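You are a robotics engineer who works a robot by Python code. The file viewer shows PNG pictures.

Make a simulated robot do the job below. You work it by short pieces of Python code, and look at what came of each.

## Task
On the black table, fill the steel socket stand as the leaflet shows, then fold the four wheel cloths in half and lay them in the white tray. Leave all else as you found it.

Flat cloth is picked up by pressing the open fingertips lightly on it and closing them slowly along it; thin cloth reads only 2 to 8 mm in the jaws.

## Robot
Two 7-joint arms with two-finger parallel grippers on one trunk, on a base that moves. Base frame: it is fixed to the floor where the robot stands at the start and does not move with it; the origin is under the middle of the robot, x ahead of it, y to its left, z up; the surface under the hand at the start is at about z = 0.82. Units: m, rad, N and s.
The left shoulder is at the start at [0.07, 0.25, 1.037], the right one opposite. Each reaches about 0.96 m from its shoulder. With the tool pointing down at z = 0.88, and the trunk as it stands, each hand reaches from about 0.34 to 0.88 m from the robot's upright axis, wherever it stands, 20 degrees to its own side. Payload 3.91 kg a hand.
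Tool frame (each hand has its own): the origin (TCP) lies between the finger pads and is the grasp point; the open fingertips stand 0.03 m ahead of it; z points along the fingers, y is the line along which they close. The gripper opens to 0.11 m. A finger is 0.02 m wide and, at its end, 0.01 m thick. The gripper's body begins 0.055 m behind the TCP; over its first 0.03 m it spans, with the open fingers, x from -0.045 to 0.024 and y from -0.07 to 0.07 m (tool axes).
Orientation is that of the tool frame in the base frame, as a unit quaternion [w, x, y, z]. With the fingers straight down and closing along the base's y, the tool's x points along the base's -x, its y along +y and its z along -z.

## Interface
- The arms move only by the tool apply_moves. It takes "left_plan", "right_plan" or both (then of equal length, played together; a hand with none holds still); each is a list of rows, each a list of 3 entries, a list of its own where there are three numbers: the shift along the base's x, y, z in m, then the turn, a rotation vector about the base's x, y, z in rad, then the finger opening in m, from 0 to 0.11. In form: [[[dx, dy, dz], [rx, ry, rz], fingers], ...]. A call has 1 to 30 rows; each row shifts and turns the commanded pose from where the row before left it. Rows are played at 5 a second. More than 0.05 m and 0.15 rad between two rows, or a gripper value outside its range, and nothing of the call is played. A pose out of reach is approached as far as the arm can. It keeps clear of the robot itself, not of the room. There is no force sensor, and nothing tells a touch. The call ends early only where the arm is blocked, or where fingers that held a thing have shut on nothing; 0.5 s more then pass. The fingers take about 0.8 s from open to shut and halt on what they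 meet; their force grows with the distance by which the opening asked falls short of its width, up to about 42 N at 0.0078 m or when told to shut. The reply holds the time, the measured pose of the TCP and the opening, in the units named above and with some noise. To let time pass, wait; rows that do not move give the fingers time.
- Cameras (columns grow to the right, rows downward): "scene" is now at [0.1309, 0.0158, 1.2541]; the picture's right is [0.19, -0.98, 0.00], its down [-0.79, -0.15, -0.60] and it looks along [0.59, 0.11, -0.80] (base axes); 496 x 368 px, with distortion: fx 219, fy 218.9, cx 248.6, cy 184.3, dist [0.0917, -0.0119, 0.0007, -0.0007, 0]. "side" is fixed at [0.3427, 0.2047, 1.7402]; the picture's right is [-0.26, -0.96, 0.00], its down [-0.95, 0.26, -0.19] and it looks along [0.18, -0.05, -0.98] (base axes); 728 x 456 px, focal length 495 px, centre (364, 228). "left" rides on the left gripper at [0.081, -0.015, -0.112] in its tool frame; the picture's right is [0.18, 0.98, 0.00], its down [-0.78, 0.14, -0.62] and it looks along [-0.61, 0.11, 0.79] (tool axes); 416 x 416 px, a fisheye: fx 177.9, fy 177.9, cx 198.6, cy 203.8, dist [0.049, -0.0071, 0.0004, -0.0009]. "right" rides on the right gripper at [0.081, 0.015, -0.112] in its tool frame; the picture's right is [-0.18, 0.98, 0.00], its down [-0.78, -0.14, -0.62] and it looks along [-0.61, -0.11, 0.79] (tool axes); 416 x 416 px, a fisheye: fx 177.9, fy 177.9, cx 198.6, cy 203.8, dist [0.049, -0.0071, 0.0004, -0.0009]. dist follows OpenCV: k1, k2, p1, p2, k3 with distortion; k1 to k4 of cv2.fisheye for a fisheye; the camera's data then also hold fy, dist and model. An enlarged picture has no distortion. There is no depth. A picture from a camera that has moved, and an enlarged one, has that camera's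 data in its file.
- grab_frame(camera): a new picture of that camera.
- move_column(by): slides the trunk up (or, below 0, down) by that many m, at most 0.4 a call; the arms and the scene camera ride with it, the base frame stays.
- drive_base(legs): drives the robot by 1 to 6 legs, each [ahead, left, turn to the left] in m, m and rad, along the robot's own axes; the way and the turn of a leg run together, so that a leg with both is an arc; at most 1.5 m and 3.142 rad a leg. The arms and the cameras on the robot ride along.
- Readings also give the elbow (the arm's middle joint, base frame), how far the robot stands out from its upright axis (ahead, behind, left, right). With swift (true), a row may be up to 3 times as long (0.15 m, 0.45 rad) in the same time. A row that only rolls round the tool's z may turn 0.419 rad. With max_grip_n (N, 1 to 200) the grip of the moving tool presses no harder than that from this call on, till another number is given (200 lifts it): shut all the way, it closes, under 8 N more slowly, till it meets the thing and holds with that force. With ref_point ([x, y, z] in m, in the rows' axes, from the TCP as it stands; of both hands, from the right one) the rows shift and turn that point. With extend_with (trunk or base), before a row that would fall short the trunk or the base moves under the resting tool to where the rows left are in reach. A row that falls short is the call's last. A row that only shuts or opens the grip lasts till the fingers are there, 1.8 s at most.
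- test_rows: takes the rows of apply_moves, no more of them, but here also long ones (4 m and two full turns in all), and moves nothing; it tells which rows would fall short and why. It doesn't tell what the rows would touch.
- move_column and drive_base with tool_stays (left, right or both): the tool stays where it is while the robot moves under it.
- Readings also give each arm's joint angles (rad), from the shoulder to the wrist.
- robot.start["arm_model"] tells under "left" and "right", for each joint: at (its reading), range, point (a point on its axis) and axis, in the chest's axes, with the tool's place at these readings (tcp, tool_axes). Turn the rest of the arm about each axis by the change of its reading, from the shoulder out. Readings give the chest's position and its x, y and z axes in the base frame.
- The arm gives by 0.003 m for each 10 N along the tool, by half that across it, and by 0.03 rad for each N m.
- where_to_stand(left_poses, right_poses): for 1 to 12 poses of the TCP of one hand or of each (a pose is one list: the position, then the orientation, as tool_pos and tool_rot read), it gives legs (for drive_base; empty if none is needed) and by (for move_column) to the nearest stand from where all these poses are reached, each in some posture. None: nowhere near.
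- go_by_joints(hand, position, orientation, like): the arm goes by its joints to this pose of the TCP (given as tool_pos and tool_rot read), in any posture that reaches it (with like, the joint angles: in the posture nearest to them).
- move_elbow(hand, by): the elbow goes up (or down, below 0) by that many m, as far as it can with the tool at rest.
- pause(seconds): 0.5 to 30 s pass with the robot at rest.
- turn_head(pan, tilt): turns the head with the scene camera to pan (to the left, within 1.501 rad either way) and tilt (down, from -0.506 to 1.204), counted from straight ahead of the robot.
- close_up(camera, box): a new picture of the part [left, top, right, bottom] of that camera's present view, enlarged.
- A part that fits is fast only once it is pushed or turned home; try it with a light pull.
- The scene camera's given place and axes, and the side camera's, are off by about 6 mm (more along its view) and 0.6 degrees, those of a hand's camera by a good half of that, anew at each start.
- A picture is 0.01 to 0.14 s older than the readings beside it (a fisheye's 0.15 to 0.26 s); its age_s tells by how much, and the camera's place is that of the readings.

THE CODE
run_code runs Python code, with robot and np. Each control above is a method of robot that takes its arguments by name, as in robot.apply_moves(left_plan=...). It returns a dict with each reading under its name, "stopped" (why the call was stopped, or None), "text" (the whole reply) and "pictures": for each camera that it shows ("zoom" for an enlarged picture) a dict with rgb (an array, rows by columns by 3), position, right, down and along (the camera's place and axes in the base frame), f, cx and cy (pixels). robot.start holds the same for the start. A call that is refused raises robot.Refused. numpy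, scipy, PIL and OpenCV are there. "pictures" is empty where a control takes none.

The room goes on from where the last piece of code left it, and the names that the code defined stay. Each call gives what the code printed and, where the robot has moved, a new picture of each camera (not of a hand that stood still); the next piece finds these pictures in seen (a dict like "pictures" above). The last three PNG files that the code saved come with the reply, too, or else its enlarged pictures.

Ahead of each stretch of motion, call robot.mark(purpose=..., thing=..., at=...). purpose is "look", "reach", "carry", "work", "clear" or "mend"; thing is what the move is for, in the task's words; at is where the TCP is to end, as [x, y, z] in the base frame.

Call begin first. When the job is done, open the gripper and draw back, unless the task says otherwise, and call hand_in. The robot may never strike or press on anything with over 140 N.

Request:
begin()

```text
The code runs in /workdir/runs/start0.
clock: 0.0
left_tool_pos: [0.5923, 0.3826, 0.9883]
left_tool_rot: [0.001, 0.001, 1.0, -0.001]
left_gripper_width: 0.1099
left_joint angles: [2.007, 1.014, -1.798, 1.648, 1.805, -1.695, 0.62]
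left_elbow: [0.2781, 0.5788, 1.1289]
right_tool_pos: [0.4883, -0.1151, 1.0603]
right_tool_rot: [0.002, 0.0, 1.0, 0.001]
right_gripper_width: 0.1099
right_joint angles: [2.07, 0.614, -1.593, 1.888, -1.105, 1.688, -1.845]
right_elbow: [0.367, -0.464, 1.198]
trunk travel left (down, up): [-0.472, 0.468]
robot x, y, heading: [0.0011, -0.0008, 0.001]
stands out: [0.64, 0.29, 0.66, 0.53]
chest position: [0.0039, 0.0007, 1.0362]
chest axes: [[1.0, 0.0, -0.0038], [0.0, 1.0, -0.0008], [0.0038, 0.0008, 1.0]]
head pan, tilt: [0.192, 0.927]
at 0 s; pictures: scene, right, left, side
```

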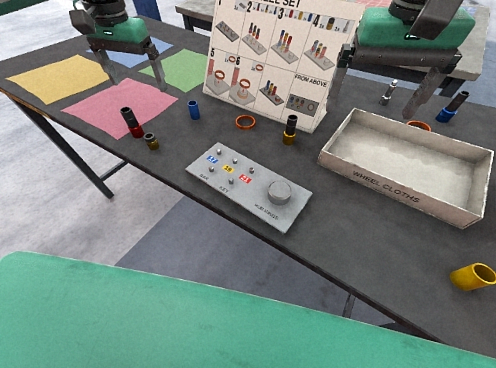

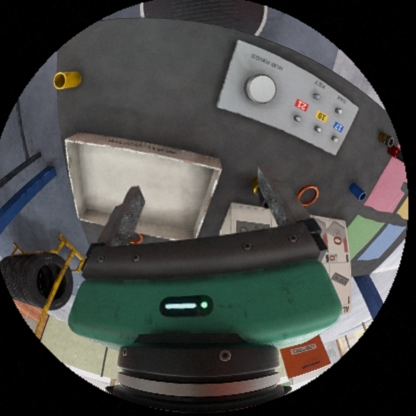

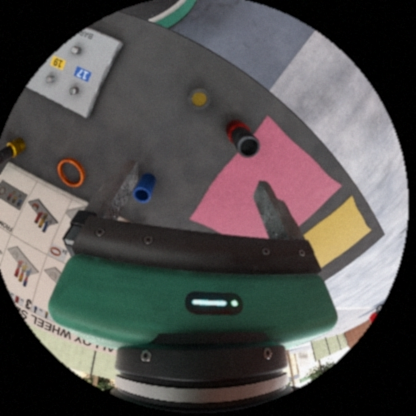

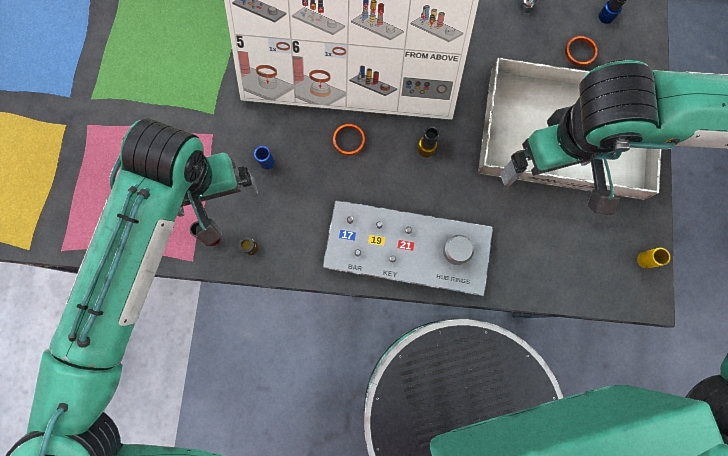

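```python
from PIL import Image
import cv2
print(robot.start.keys())
print(robot.start['arm_model'])
def save(p,name,scale=1):
    im=Image.fromarray(np.asarray(p['rgb']).astype(np.uint8))
    if scale!=1: im=im.resize((int(im.width*scale),int(im.height*scale)),Image.LANCZOS)
    im.save(name)
for k,p in robot.start['pictures'].items():
    print(k,{a:b for a,b in p.items() if a!='rgb'})
z=robot.close_up(camera='scene',box=[195,0,365,135])
print(z['text']); print({a:b for a,b in z['pictures']['zoom'].items() if a!='rgb'}, z['pictures']['zoom']['rgb'].shape)
save(z['pictures']['zoom'],'a.png')
z=robot.close_up(camera='side',box=[220,0,480,130]); save(z['pictures']['zoom'],'b.png')
```

```text
dict_keys(['stopped', 'text', 'clock', 'left_tool_pos', 'left_tool_rot', 'left_gripper_width', 'left_joint angles', 'left_elbow', 'right_tool_pos', 'right_tool_rot', 'right_gripper_width', 'right_joint angles', 'right_elbow', 'trunk travel left (down, up)', 'robot x, y, heading', 'stands out', 'chest position', 'chest axes', 'head pan, tilt', 'pictures', 'arm_model'])
{'left': {'at': [2.00678, 1.01456, -1.79769, 1.64689, 1.80502, -1.69419, 0.62029], 'range': [[-1.15192, 2.96706], [-0.40143, 2.56563], [-2.56563, 2.56563], [0.03491, 2.51327], [-2.86234, 2.86234], [-2.00713, 2.00713], [-3.00197, 3.00197]], 'point': [[0.0661, 0.1736, 0.0007], [0.0661, 0.2492, 0.0008], [0.1234, 0.351, 0.0278], [0.2741, 0.5785, 0.0939], [0.3803, 0.5262, 0.1141], [0.583, 0.3809, 0.147], [0.5836, 0.3809, 0.092]], 'axis': [[0.0, -1.0, -0.0008], [-0.4257, -0.0007, 0.9049], [-0.4778, -0.849, -0.2255], [0.242, 0.1196, -0.9629], [-0.8057, 0.5777, -0.1307], [-0.582, -0.8132, -0.0062], [-0.01, -0.0005, 1.0]], 'slides': [False, False, False, False, False, False, False], 'tcp': [0.5849, 0.381, -0.043], 'tool_axes':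 [[-1.0, 0.001, -0.01], [0.001, 1.0, 0.0005], [0.01, 0.0005, -1.0]]}, 'right': {'at': [2.07048, 0.61436, -1.59314, 1.88845, -1.10462, 1.68738, -1.84429], 'range': [[-1.15192, 2.96706], [-0.40143, 2.56563], [-2.56563, 2.56563], [0.03491, 2.51327], [-2.86234, 2.86234], [-2.00713, 2.00713], [-3.00197, 3.00197]], 'point': [[0.0661, -0.1752, 0.0004], [0.0661, -0.2508, 0.0004], [0.152, -0.3201, 0.0476], [0.3627, -0.4652, 0.1631], [0.411, -0.3579, 0.1868], [0.478, -0.1174, 0.2178], [0.4787, -0.1171, 0.1628]], 'axis': [[0.0, -1.0, -0.0008], [0.4825, 0.0007, -0.8759], [0.7157, -0.5768, 0.3938], [-0.4711, 0.0176, 0.8819], [0.2662, 0.956, 0.1232], [-0.963, 0.2695, -0.0101], [0.0116, 0.0039, -0.9999]], 'slides': [False, False, False, False, False, False, False], 'tcp': [0.4802, -0.1166, 0.0278], 'tool_axes': [[-0.9999, -0.0007, -0.0116], [-0.0008, 1.0, 0.0039], [0.0116, 0.0039, -0.9999]]}}
scene {'position': array([0.1309, 0.0158, 1.2541]), 'right': array([ 1.909e-01, -9.816e-01,  1.000e-04]), 'down': array([-0.7873, -0.1532, -0.5972]), 'along': array([ 0.5862,  0.114 , -0.8021]), 'f': 219.0, 'cx': 248.6, 'cy': 184.3, 'fy': 218.9, 'dist': array([ 0.0917, -0.0119,  0.0007, -0.0007,  0.    ]), 'model': 'radial', 'age_s': 0.102}
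right {'position': array([ 0.407 , -0.1011,  1.1721]), 'right': array([0.1788, 0.9839, 0.0024]), 'down': array([ 0.7735, -0.142 ,  0.6177]), 'along': array([ 0.6081, -0.1086, -0.7864]), 'f': 177.9, 'cx': 198.6, 'cy': 203.8, 'fy': 177.9, 'dist': array([ 0.049 , -0.0071,  0.0004, -0.0009]), 'model': 'fisheye', 'age_s': 0.233}
left {'position': array([0.5111, 0.3688, 1.1   ]), 'right': array([-0.1758,  0.9845, -0.0017]), 'down': array([0.775 , 0.1395, 0.6162]), 'along': array([ 0.607 ,  0.107 , -0.7876]), 'f': 177.9, 'cx': 198.6, 'cy': 203.8, 'fy': 177.9, 'dist': array([ 0.049 , -0.0071,  0.0004, -0.0009]), 'model': 'fisheye', 'age_s': 0.186}
side {'position': array([0.3427, 0.2047, 1.7402]), 'right': array([-0.2622, -0.965 ,  0.    ]), 'down': array([-0.9476,  0.2575, -0.1892]), 'along': array([ 0.1826, -0.0496, -0.9819]), 'f': 495.3, 'cx': 364.0, 'cy': 228.0, 'age_s': 0.082}
2.91 times; it has an f, cx and cy of its own
{'position': array([0.1309, 0.0158, 1.2541]), 'right': array([ 1.909e-01, -9.816e-01,  1.000e-04]), 'down': array([-0.7873, -0.1532, -0.5972]), 'along': array([ 0.5862,  0.114 , -0.8021]), 'f': 636.2, 'cx': 160.2, 'cy': 508.5, 'age_s': 0.102} (369, 496, 3)
at 0 s; pictures: a.png, b.png
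```

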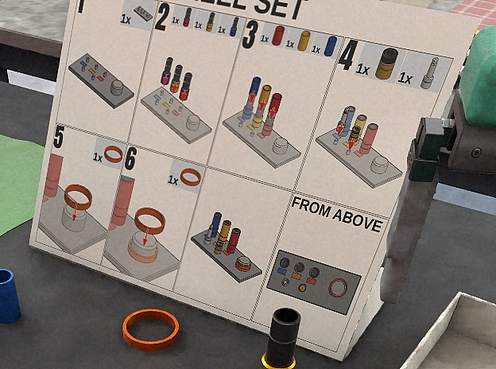

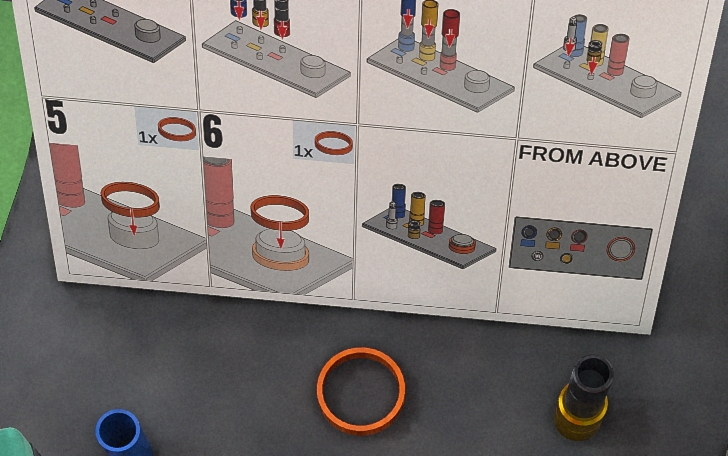

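```python
def zoom(cam,box,name,scale=2):
    z=robot.close_up(camera=cam,box=box)['pictures']['zoom']
    save(z,name,scale); return z
zoom('scene',[232,0,294,62],'a.png')
zoom('scene',[272,0,354,70],'b.png')
zoom('scene',[250,55,330,125],'c.png')
```

```text
at 0 s; pictures: a.png, b.png, c.png
```

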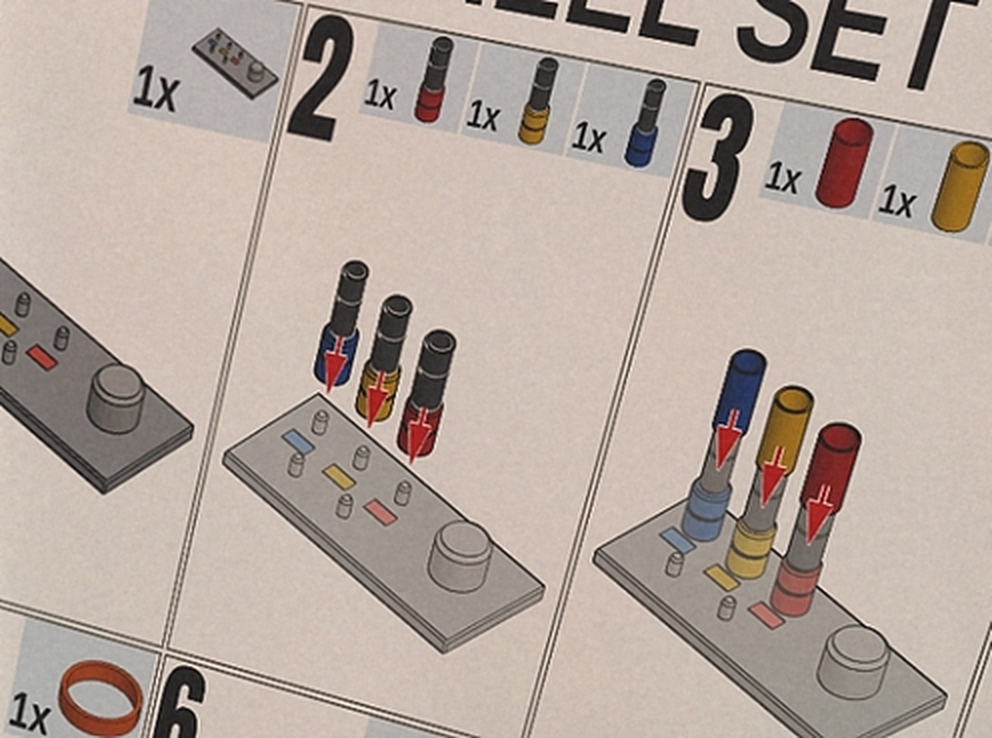

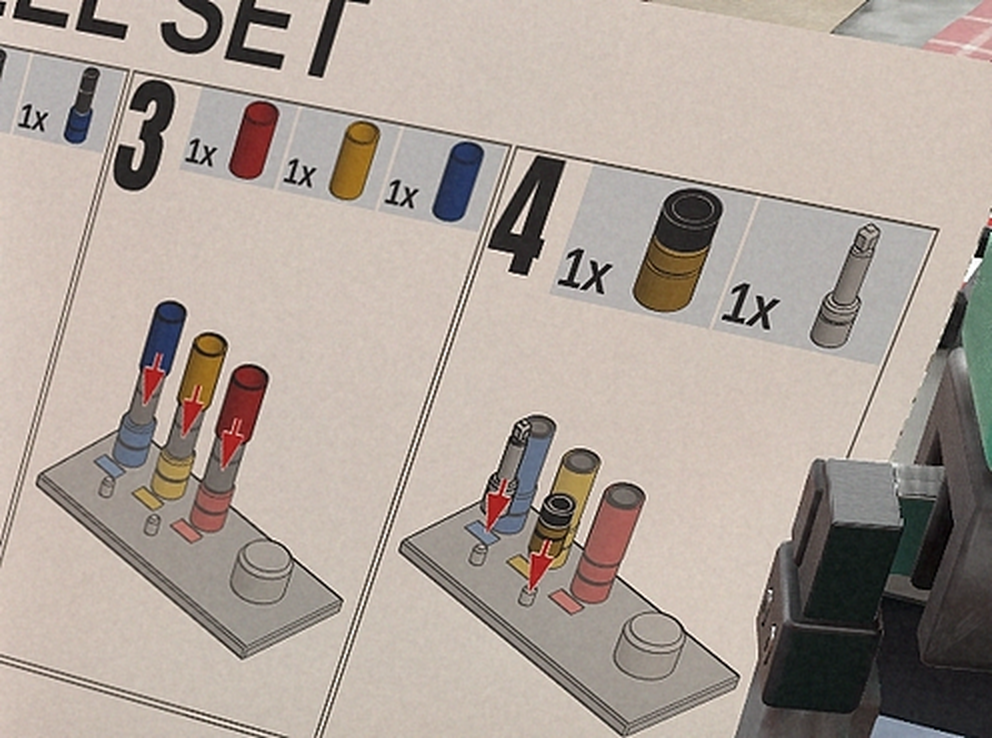

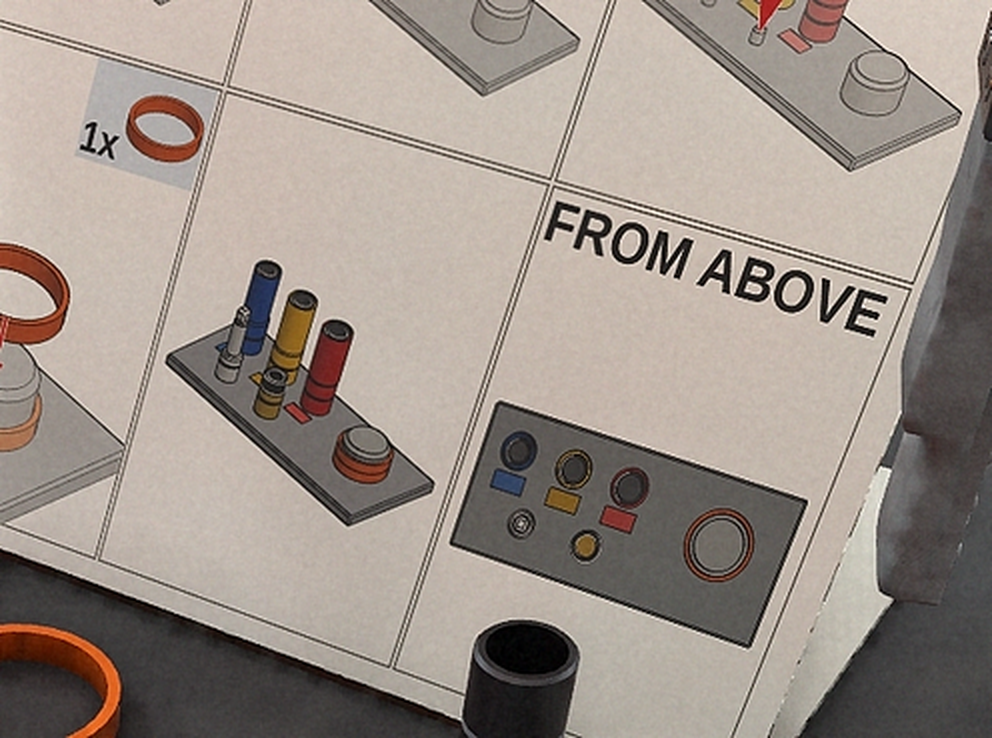

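```python
zoom('scene',[340,30,496,160],'a.png')
zoom('side',[480,0,728,155],'b.png',1.5)
zoom('scene',[100,80,230,175],'c.png')
```

```text
at 0 s; pictures: a.png, b.png, c.png
```

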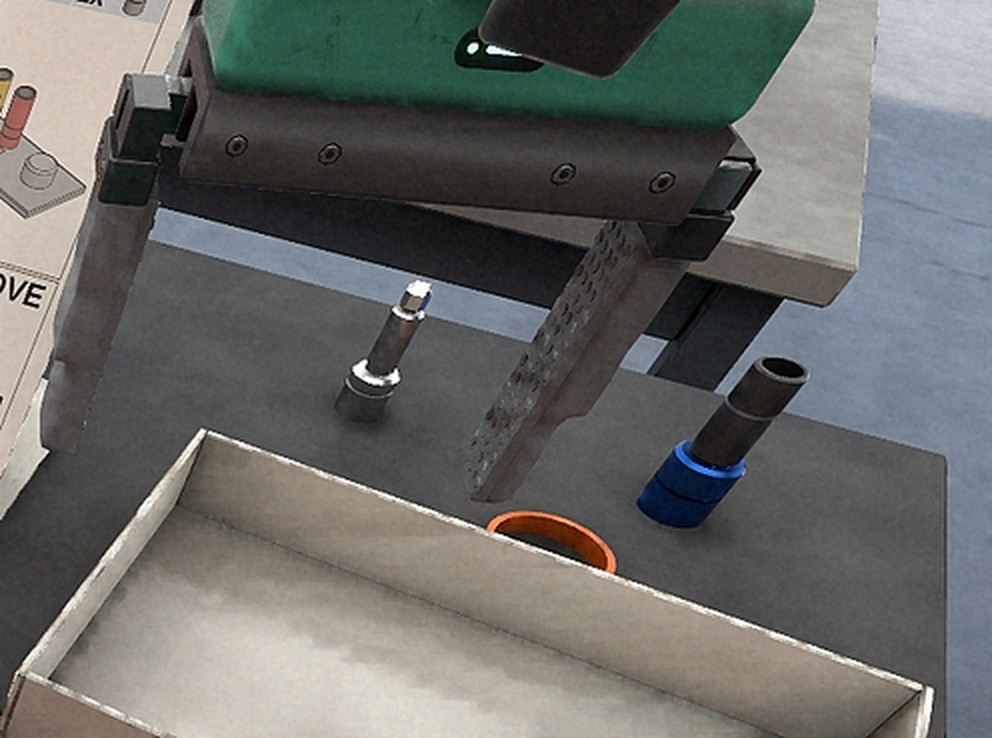

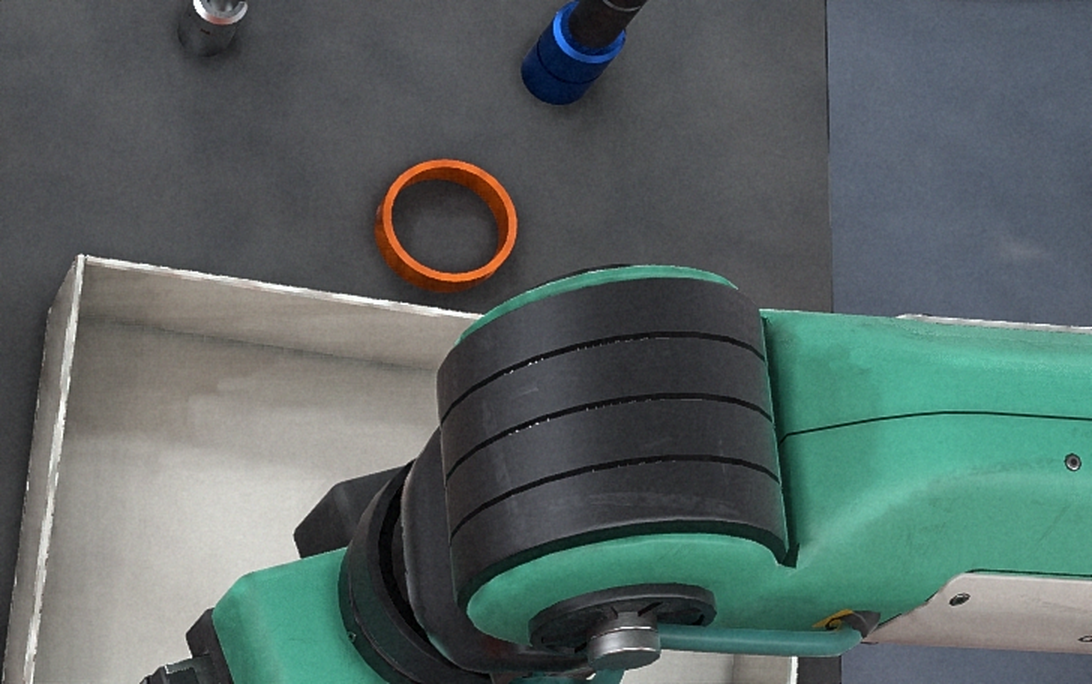

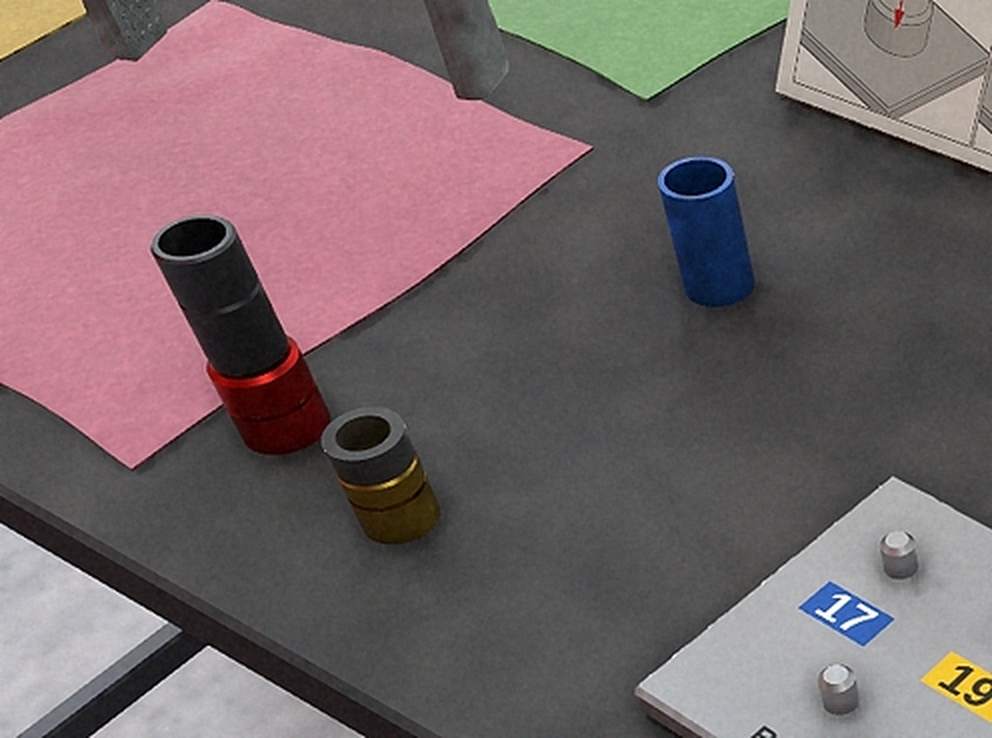

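```python
save(robot.grab_frame(camera='right')['pictures']['right'],'a.png',2.5)
save(robot.grab_frame(camera='left')['pictures']['left'],'b.png',2.5)
zoom('scene',[0,0,215,160],'c.png')
```

```text
at 0 s; pictures: a.png, b.png, c.png
```

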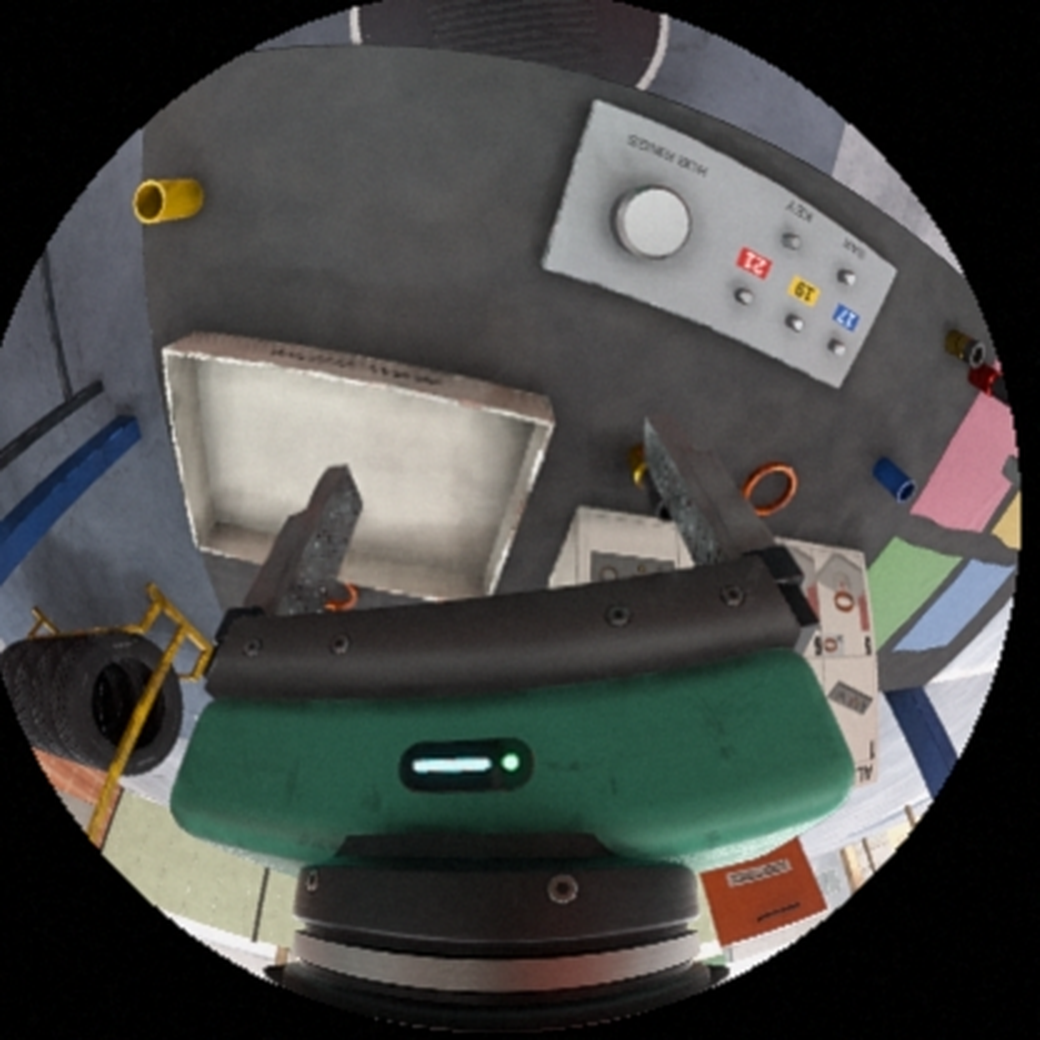

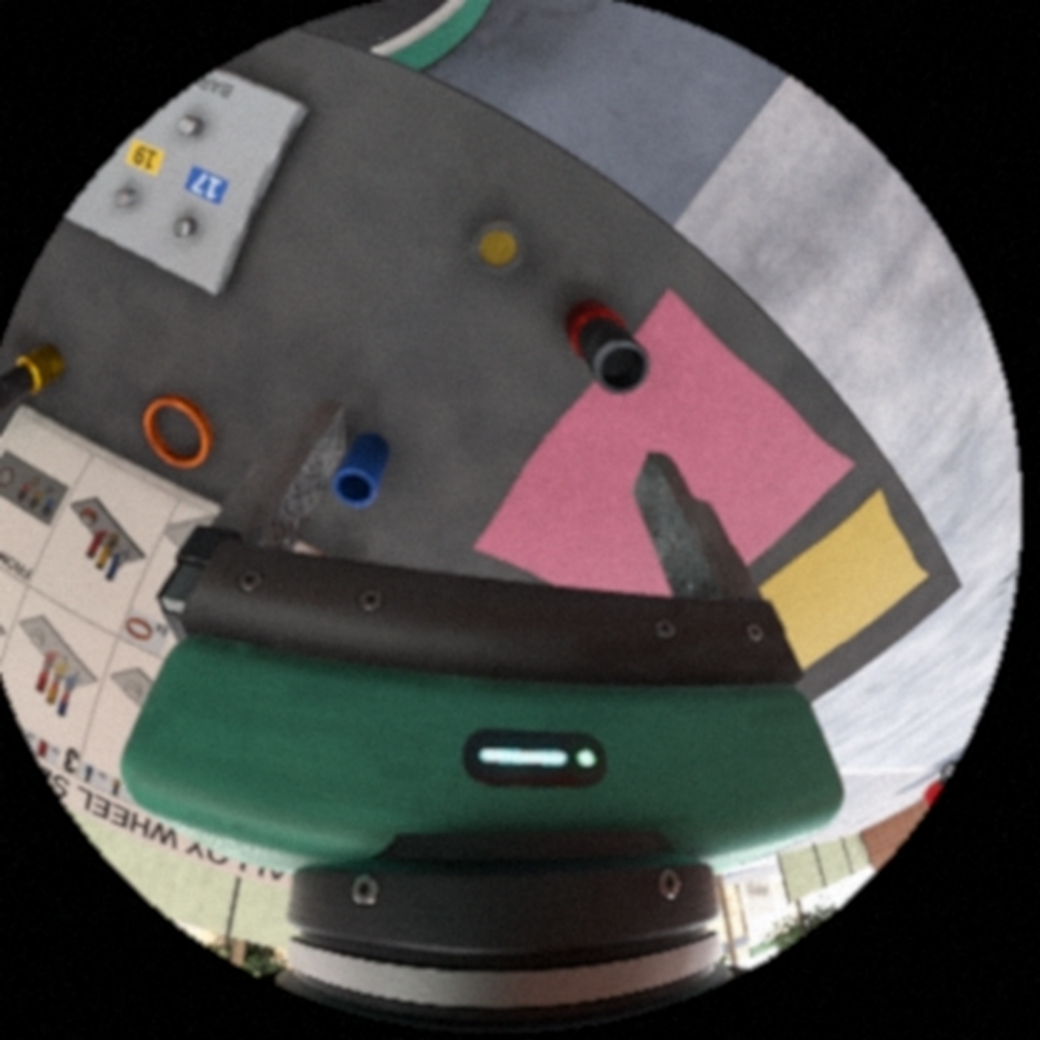

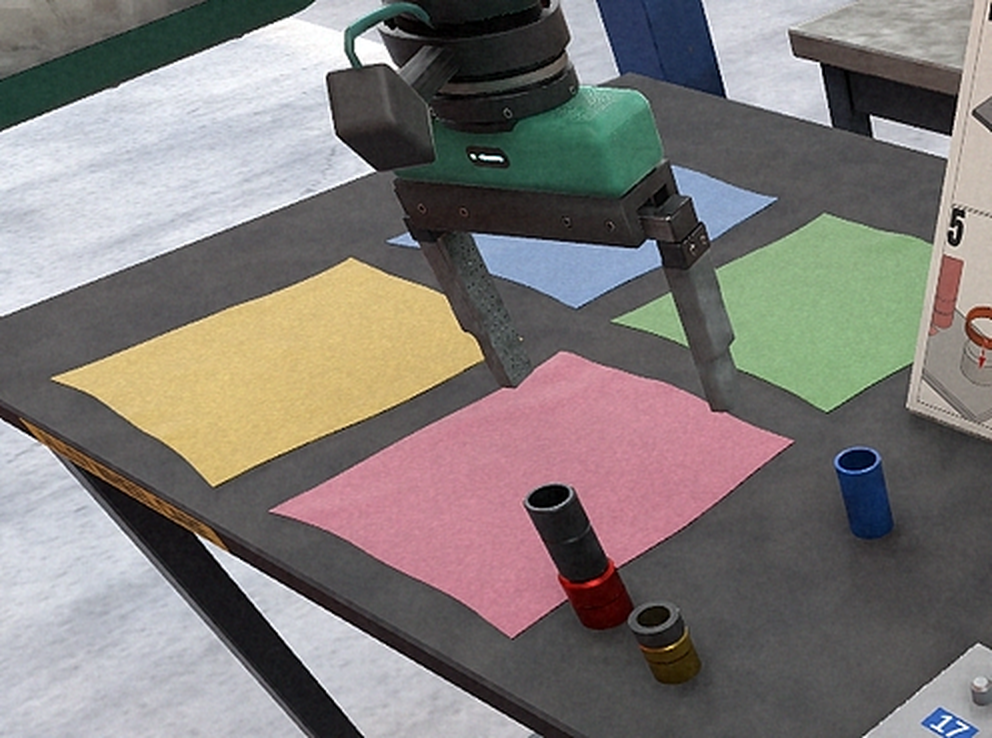

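```python
from scipy.spatial.transform import Rotation as Rot
from scipy.optimize import least_squares
def Rc(p): 
    R=np.array([p['right'],p['down'],p['along']],float).T
    U,_,Vt=np.linalg.svd(R); return U@Vt
def Kof(p): return np.array([[p['f'],0,p['cx']],[0,p.get('fy',p['f']),p['cy']],[0,0,1.]])
def ray(p,uv):
    uv=np.array(uv,float).reshape(1,1,2)
    m=p.get('model')
    if m=='fisheye':
        x=(uv[0,0,0]-p['cx'])/p['f'];y=(uv[0,0,1]-p['cy'])/p['fy']
        td=np.hypot(x,y);k=p['dist'];t=td
        for i in range(30):
            t=td/(1+k[0]*t**2+k[1]*t**4+k[2]*t**6+k[3]*t**8)
        d=np.array([np.sin(t)*x/max(td,1e-9),np.sin(t)*y/max(td,1e-9),np.cos(t)])
    elif m=='radial':
        q=cv2.undistortPointsIter(uv,Kof(p),np.array(p['dist']),None,None,(cv2.TERM_CRITERIA_COUNT,100,0))[0,0]
        d=np.array([q[0],q[1],1])
    else:
        d=np.array([(uv[0,0,0]-p['cx'])/p['f'],(uv[0,0,1]-p['cy'])/p['f'],1])
    d=Rc(p)@d
    return np.array(p['position'],float),d/np.linalg.norm(d)
def proj(p,X):
    X=np.atleast_2d(np.array(X,float))
    c=(X-np.array(p['position']))@Rc(p)
    m=p.get('model')
    if m=='fisheye':
        r=np.hypot(c[:,0],c[:,1]);t=np.arctan2(r,c[:,2]);k=p['dist']
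        td=t*(1+k[0]*t**2+k[1]*t**4+k[2]*t**6+k[3]*t**8)
        uv=np.c_[p['cx']+p['f']*td*c[:,0]/np.maximum(r,1e-12),p['cy']+p['fy']*td*c[:,1]/np.maximum(r,1e-12)]
    elif m=='radial':
        uv=cv2.projectPoints(c.reshape(-1,1,3),np.zeros(3),np.zeros(3),Kof(p),np.array(p['dist']))[0][:,0]
    else:
        uv=np.c_[p['cx']+p['f']*c[:,0]/c[:,2],p['cy']+p['f']*c[:,1]/c[:,2]]
    return uv if len(uv)>1 else uv[0]
def onz(p,uv,z):
    o,d=ray(p,uv); return o+d*(z-o[2])/d[2]
def tri(*obs):
    A=np.zeros((3,3));b=np.zeros(3);rs=[]
    for p,uv in obs:
        o,d=ray(p,uv);M=np.eye(3)-np.outer(d,d);A+=M;b+=M@o;rs.append((o,M))
    X=np.linalg.solve(A,b)
    return X,[round(float(np.linalg.norm(M@(X-o))),4) for o,M in rs]
np.set_printoptions(precision=4,suppress=True,linewidth=160)
S0=robot.start['pictures']
zs=zoom('side',[315,190,505,305],'a.png',1.5)
zc=zoom('scene',[180,135,320,240],'b.png',2)
zr=zoom('right',[210,30,370,165],'c.png',2)
for z in (zs,zc,zr): print(z['rgb'].shape,{a:b for a,b in z.items() if a!='rgb'})
```

```text
(456, 728, 3) {'position': array([0.3427, 0.2047, 1.7402]), 'right': array([-0.2622, -0.965 ,  0.    ]), 'down': array([-0.9476,  0.2575, -0.1892]), 'along': array([ 0.1826, -0.0496, -0.9819]), 'f': 1897.7, 'cx': 187.7, 'cy': 153.3, 'age_s': 0.082}
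(369, 496, 3) {'position': array([0.1309, 0.0158, 1.2541]), 'right': array([ 0.1909, -0.9816,  0.0001]), 'down': array([-0.7873, -0.1532, -0.5972]), 'along': array([ 0.5862,  0.114 , -0.8021]), 'f': 773.2, 'cx': 243.0, 'cy': 173.2, 'age_s': 0.102}
(416, 416, 3) {'position': array([ 0.407 , -0.1011,  1.1721]), 'right': array([0.1788, 0.9839, 0.0024]), 'down': array([ 0.7735, -0.142 ,  0.6177]), 'along': array([ 0.6081, -0.1086, -0.7864]), 'f': 200.1, 'cx': -13.2, 'cy': 428.8, 'age_s': 0.233}
at 0 s; pictures: a.png, b.png, c.png
```

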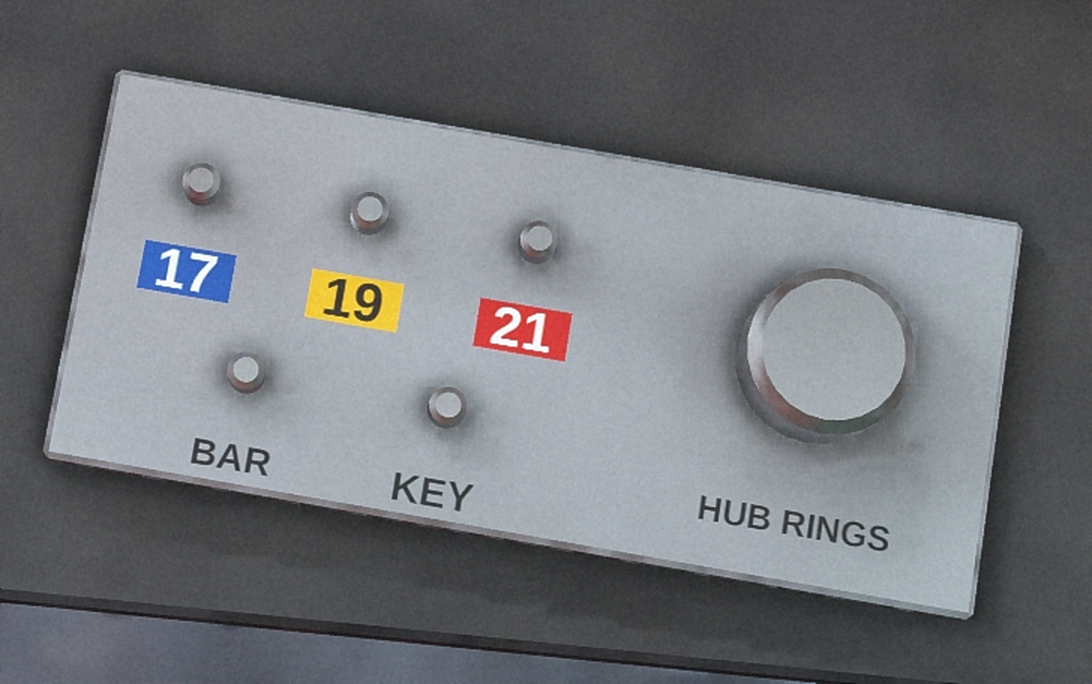

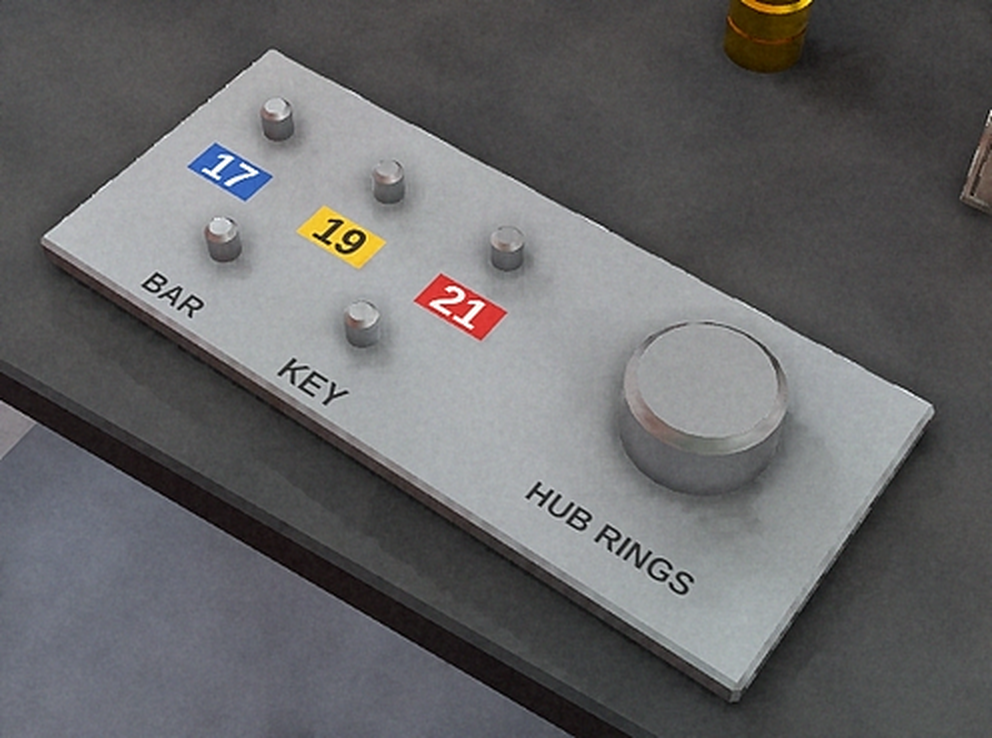

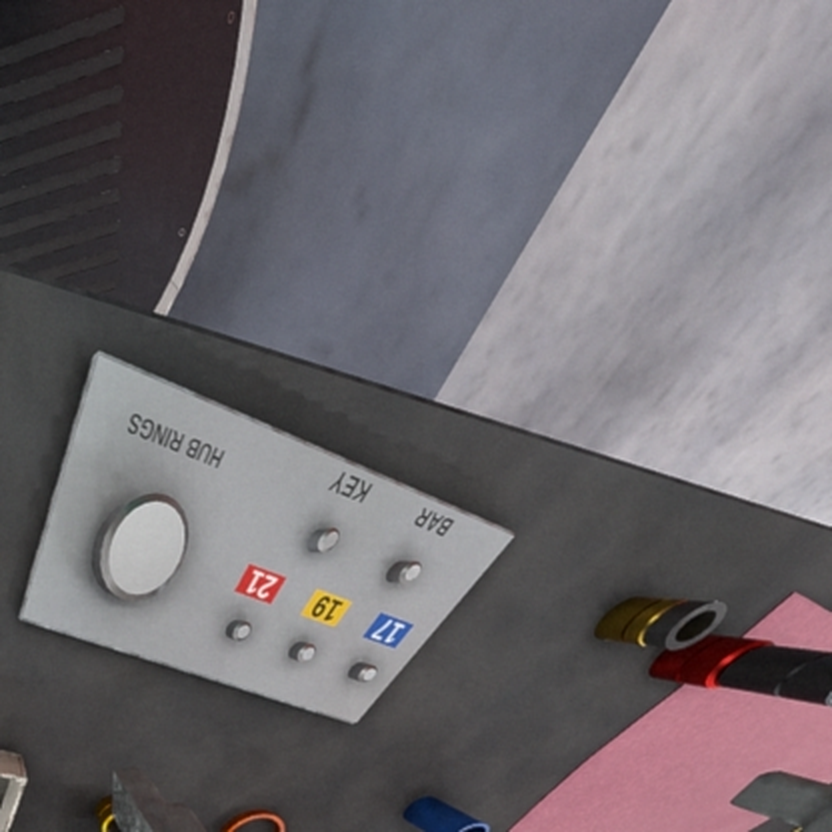

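```python
def u(uv,s): return (np.array(uv,float))/s
pts={'p17':((201,180),(277,105),(368,673)),'p19':((370,208),(388,167),(306,652)),'p21':((539,238),(507,234),(242,630)),
'bar':((246,370),(222,225),(410,571)),'key':((448,404),(361,309),(329,538)),'hub':((834,349),(707,380),(146,546)),
'c1':((121,72),(273,51),(355,721)),'c2':((1020,227),(931,408),(22,618)),'c3':((970,612),(736,687),(99,353)),'c4':((48,451),(44,238),(512,536)),
'l17':((187,272),(230,172),(388,631)),'l19':((354,301),(341,237),(326,608)),'l21':((522,330),(461,307),(260,584))}
for k,(a,b,c) in pts.items():
    print(k,tri((zs,u(a,1.5)),(zc,u(b,2)),(zr,u(c,2))),tri((zs,u(a,1.5)),(zc,u(b,2)))[0],tri((zc,u(b,2)),(zr,u(c,2)))[0])
z1=zoom('side',[170,130,300,270],'a.png',1.5)
z2=zoom('side',[320,110,450,175],'b.png',1.5)
z3=zoom('scene',[225,100,310,155],'c.png',2)
```

```text
p17 (array([0.5339, 0.1788, 0.8418]), [0.002, 0.006, 0.0061]) [0.5352 0.1781 0.8334] [0.5343 0.1777 0.8426]
p19 (array([0.5108, 0.1292, 0.8406]), [0.0015, 0.0047, 0.0052]) [0.5113 0.1281 0.8344] [0.5119 0.1292 0.8401]
p21 (array([0.4873, 0.0798, 0.8399]), [0.0014, 0.0039, 0.0048]) [0.487  0.0784 0.8353] [0.4891 0.0804 0.8381]
bar (array([0.4705, 0.1809, 0.8417]), [0.002, 0.0049, 0.0049]) [0.4709 0.1802 0.8354] [0.471  0.1799 0.8425]
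key (array([0.4428, 0.1225, 0.8414]), [0.0013, 0.0038, 0.0041]) [0.4428 0.1214 0.8366] [0.4435 0.1223 0.8412]
hub (array([0.4257, 0.003 , 0.8544]), [0.0009, 0.0026, 0.0033]) [0.4255 0.0014 0.8514] [0.4265 0.0036 0.8529]
c1 (array([0.5786, 0.1947, 0.8279]), [0.0016, 0.0071, 0.0071]) [0.5811 0.1942 0.817 ] [0.5785 0.1936 0.8288]
c2 (array([ 0.4534, -0.0749,  0.8207]), [0.0029, 0.0023, 0.005]) [ 0.4508 -0.0761  0.821 ] [ 0.4571 -0.0744  0.8146]
c3 (array([ 0.3361, -0.0194,  0.8253]), [0.0016, 0.0016, 0.003]) [ 0.3353 -0.0207  0.8244] [ 0.3367 -0.0186  0.8231]
c4 (array([0.4638, 0.2488, 0.8286]), [0.0021, 0.0058, 0.0059]) [0.4645 0.2488 0.8202] [0.4643 0.2474 0.8296]
l17 (array([0.5086, 0.1911, 0.8297]), [0.0021, 0.0062, 0.0069]) [0.5091 0.1904 0.821 ] [0.51   0.1912 0.8291]
l19 (array([0.4851, 0.1417, 0.8288]), [0.0018, 0.0053, 0.0062]) [0.4851 0.1404 0.8218] [0.4868 0.1422 0.8274]
l21 (array([0.4618, 0.0919, 0.8277]), [0.0017, 0.0046, 0.0056]) [0.4613 0.0902 0.8223] [0.4636 0.0926 0.8258]
at 0 s; pictures: a.png, b.png, c.png
```

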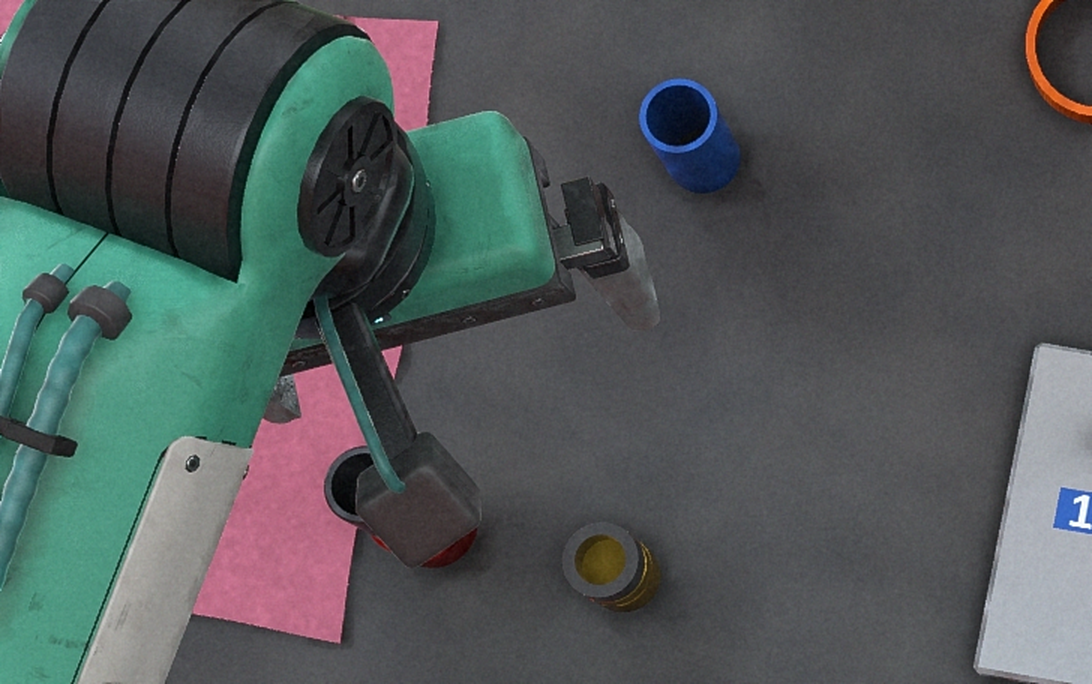

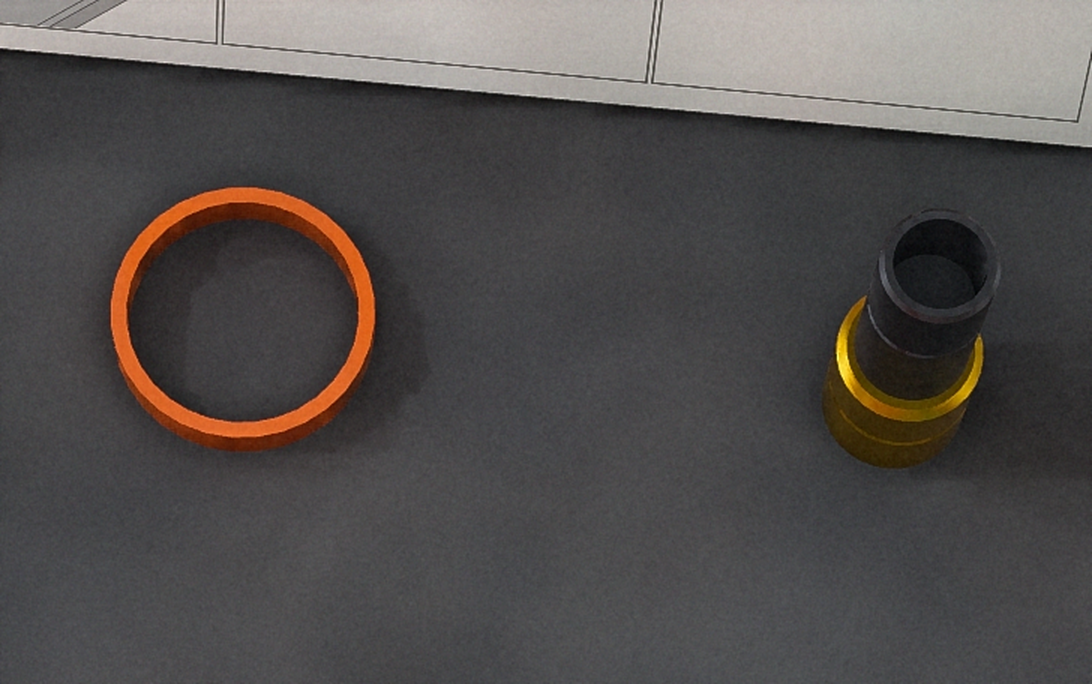

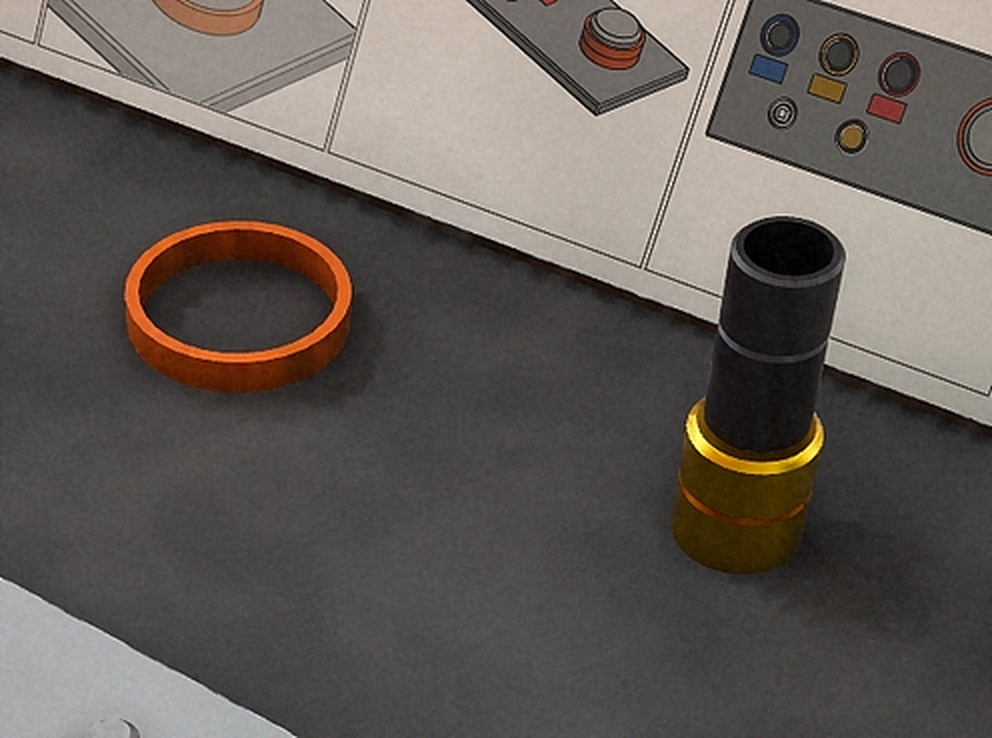

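```python
za=zoom('side',[0,0,260,290],'a.png',1.5)
zb=zoom('side',[460,30,728,340],'b.png',1.5)
zc2=zoom('scene',[300,90,496,310],'c.png',2)
```

```text
at 0 s; pictures: a.png, b.png, c.png
```

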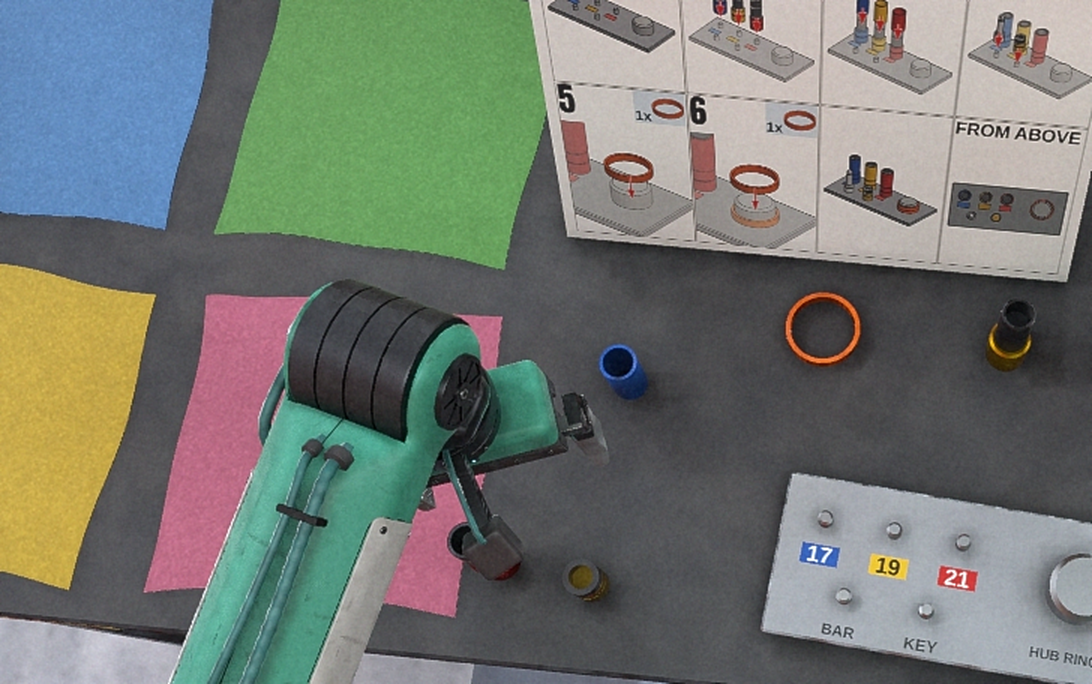

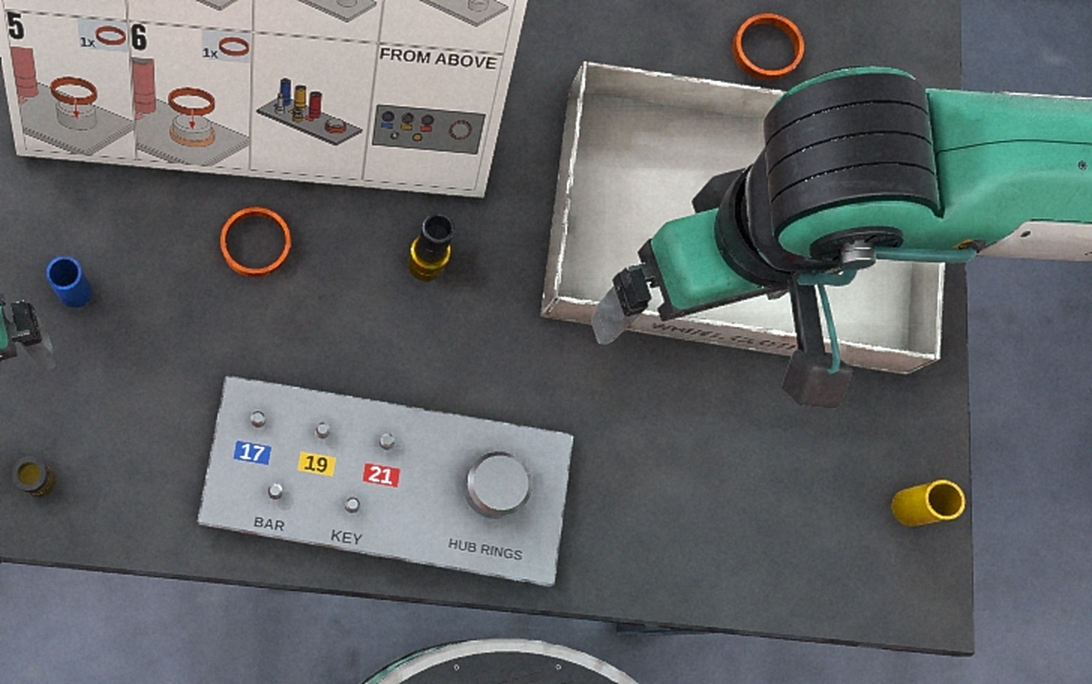

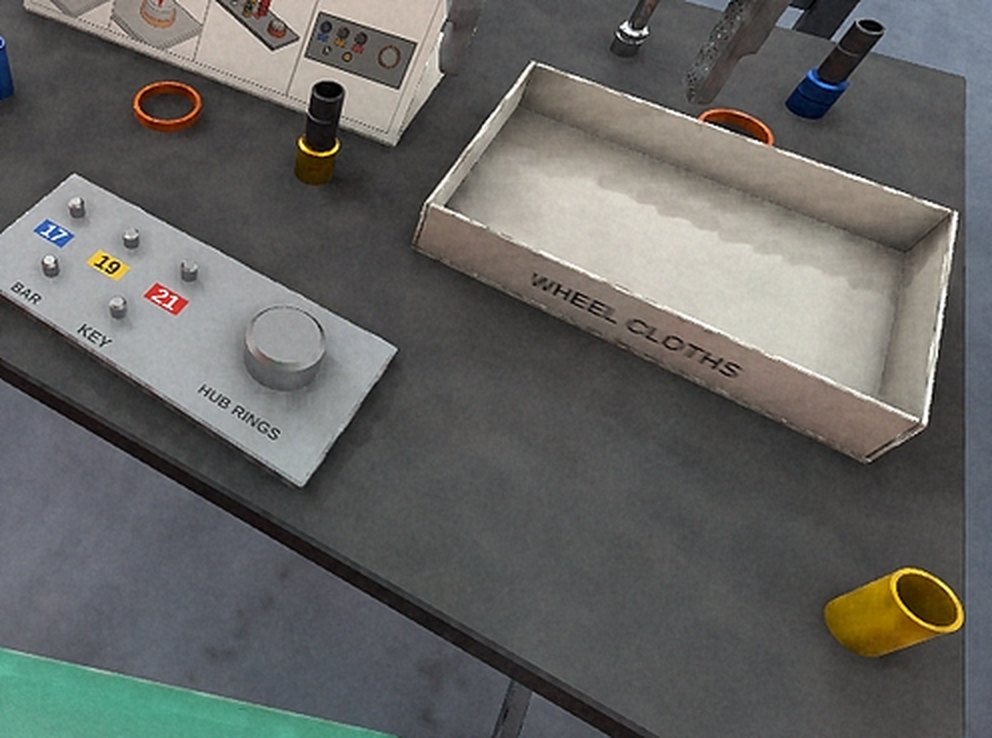

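```python
zl1=zoom('left',[20,20,140,140],'a.png',2)
zl2=zoom('left',[120,70,300,240],'b.png',2)
zr2=zoom('right',[45,55,235,245],'c.png',2)
```

```text
at 0 s; pictures: a.png, b.png, c.png
```

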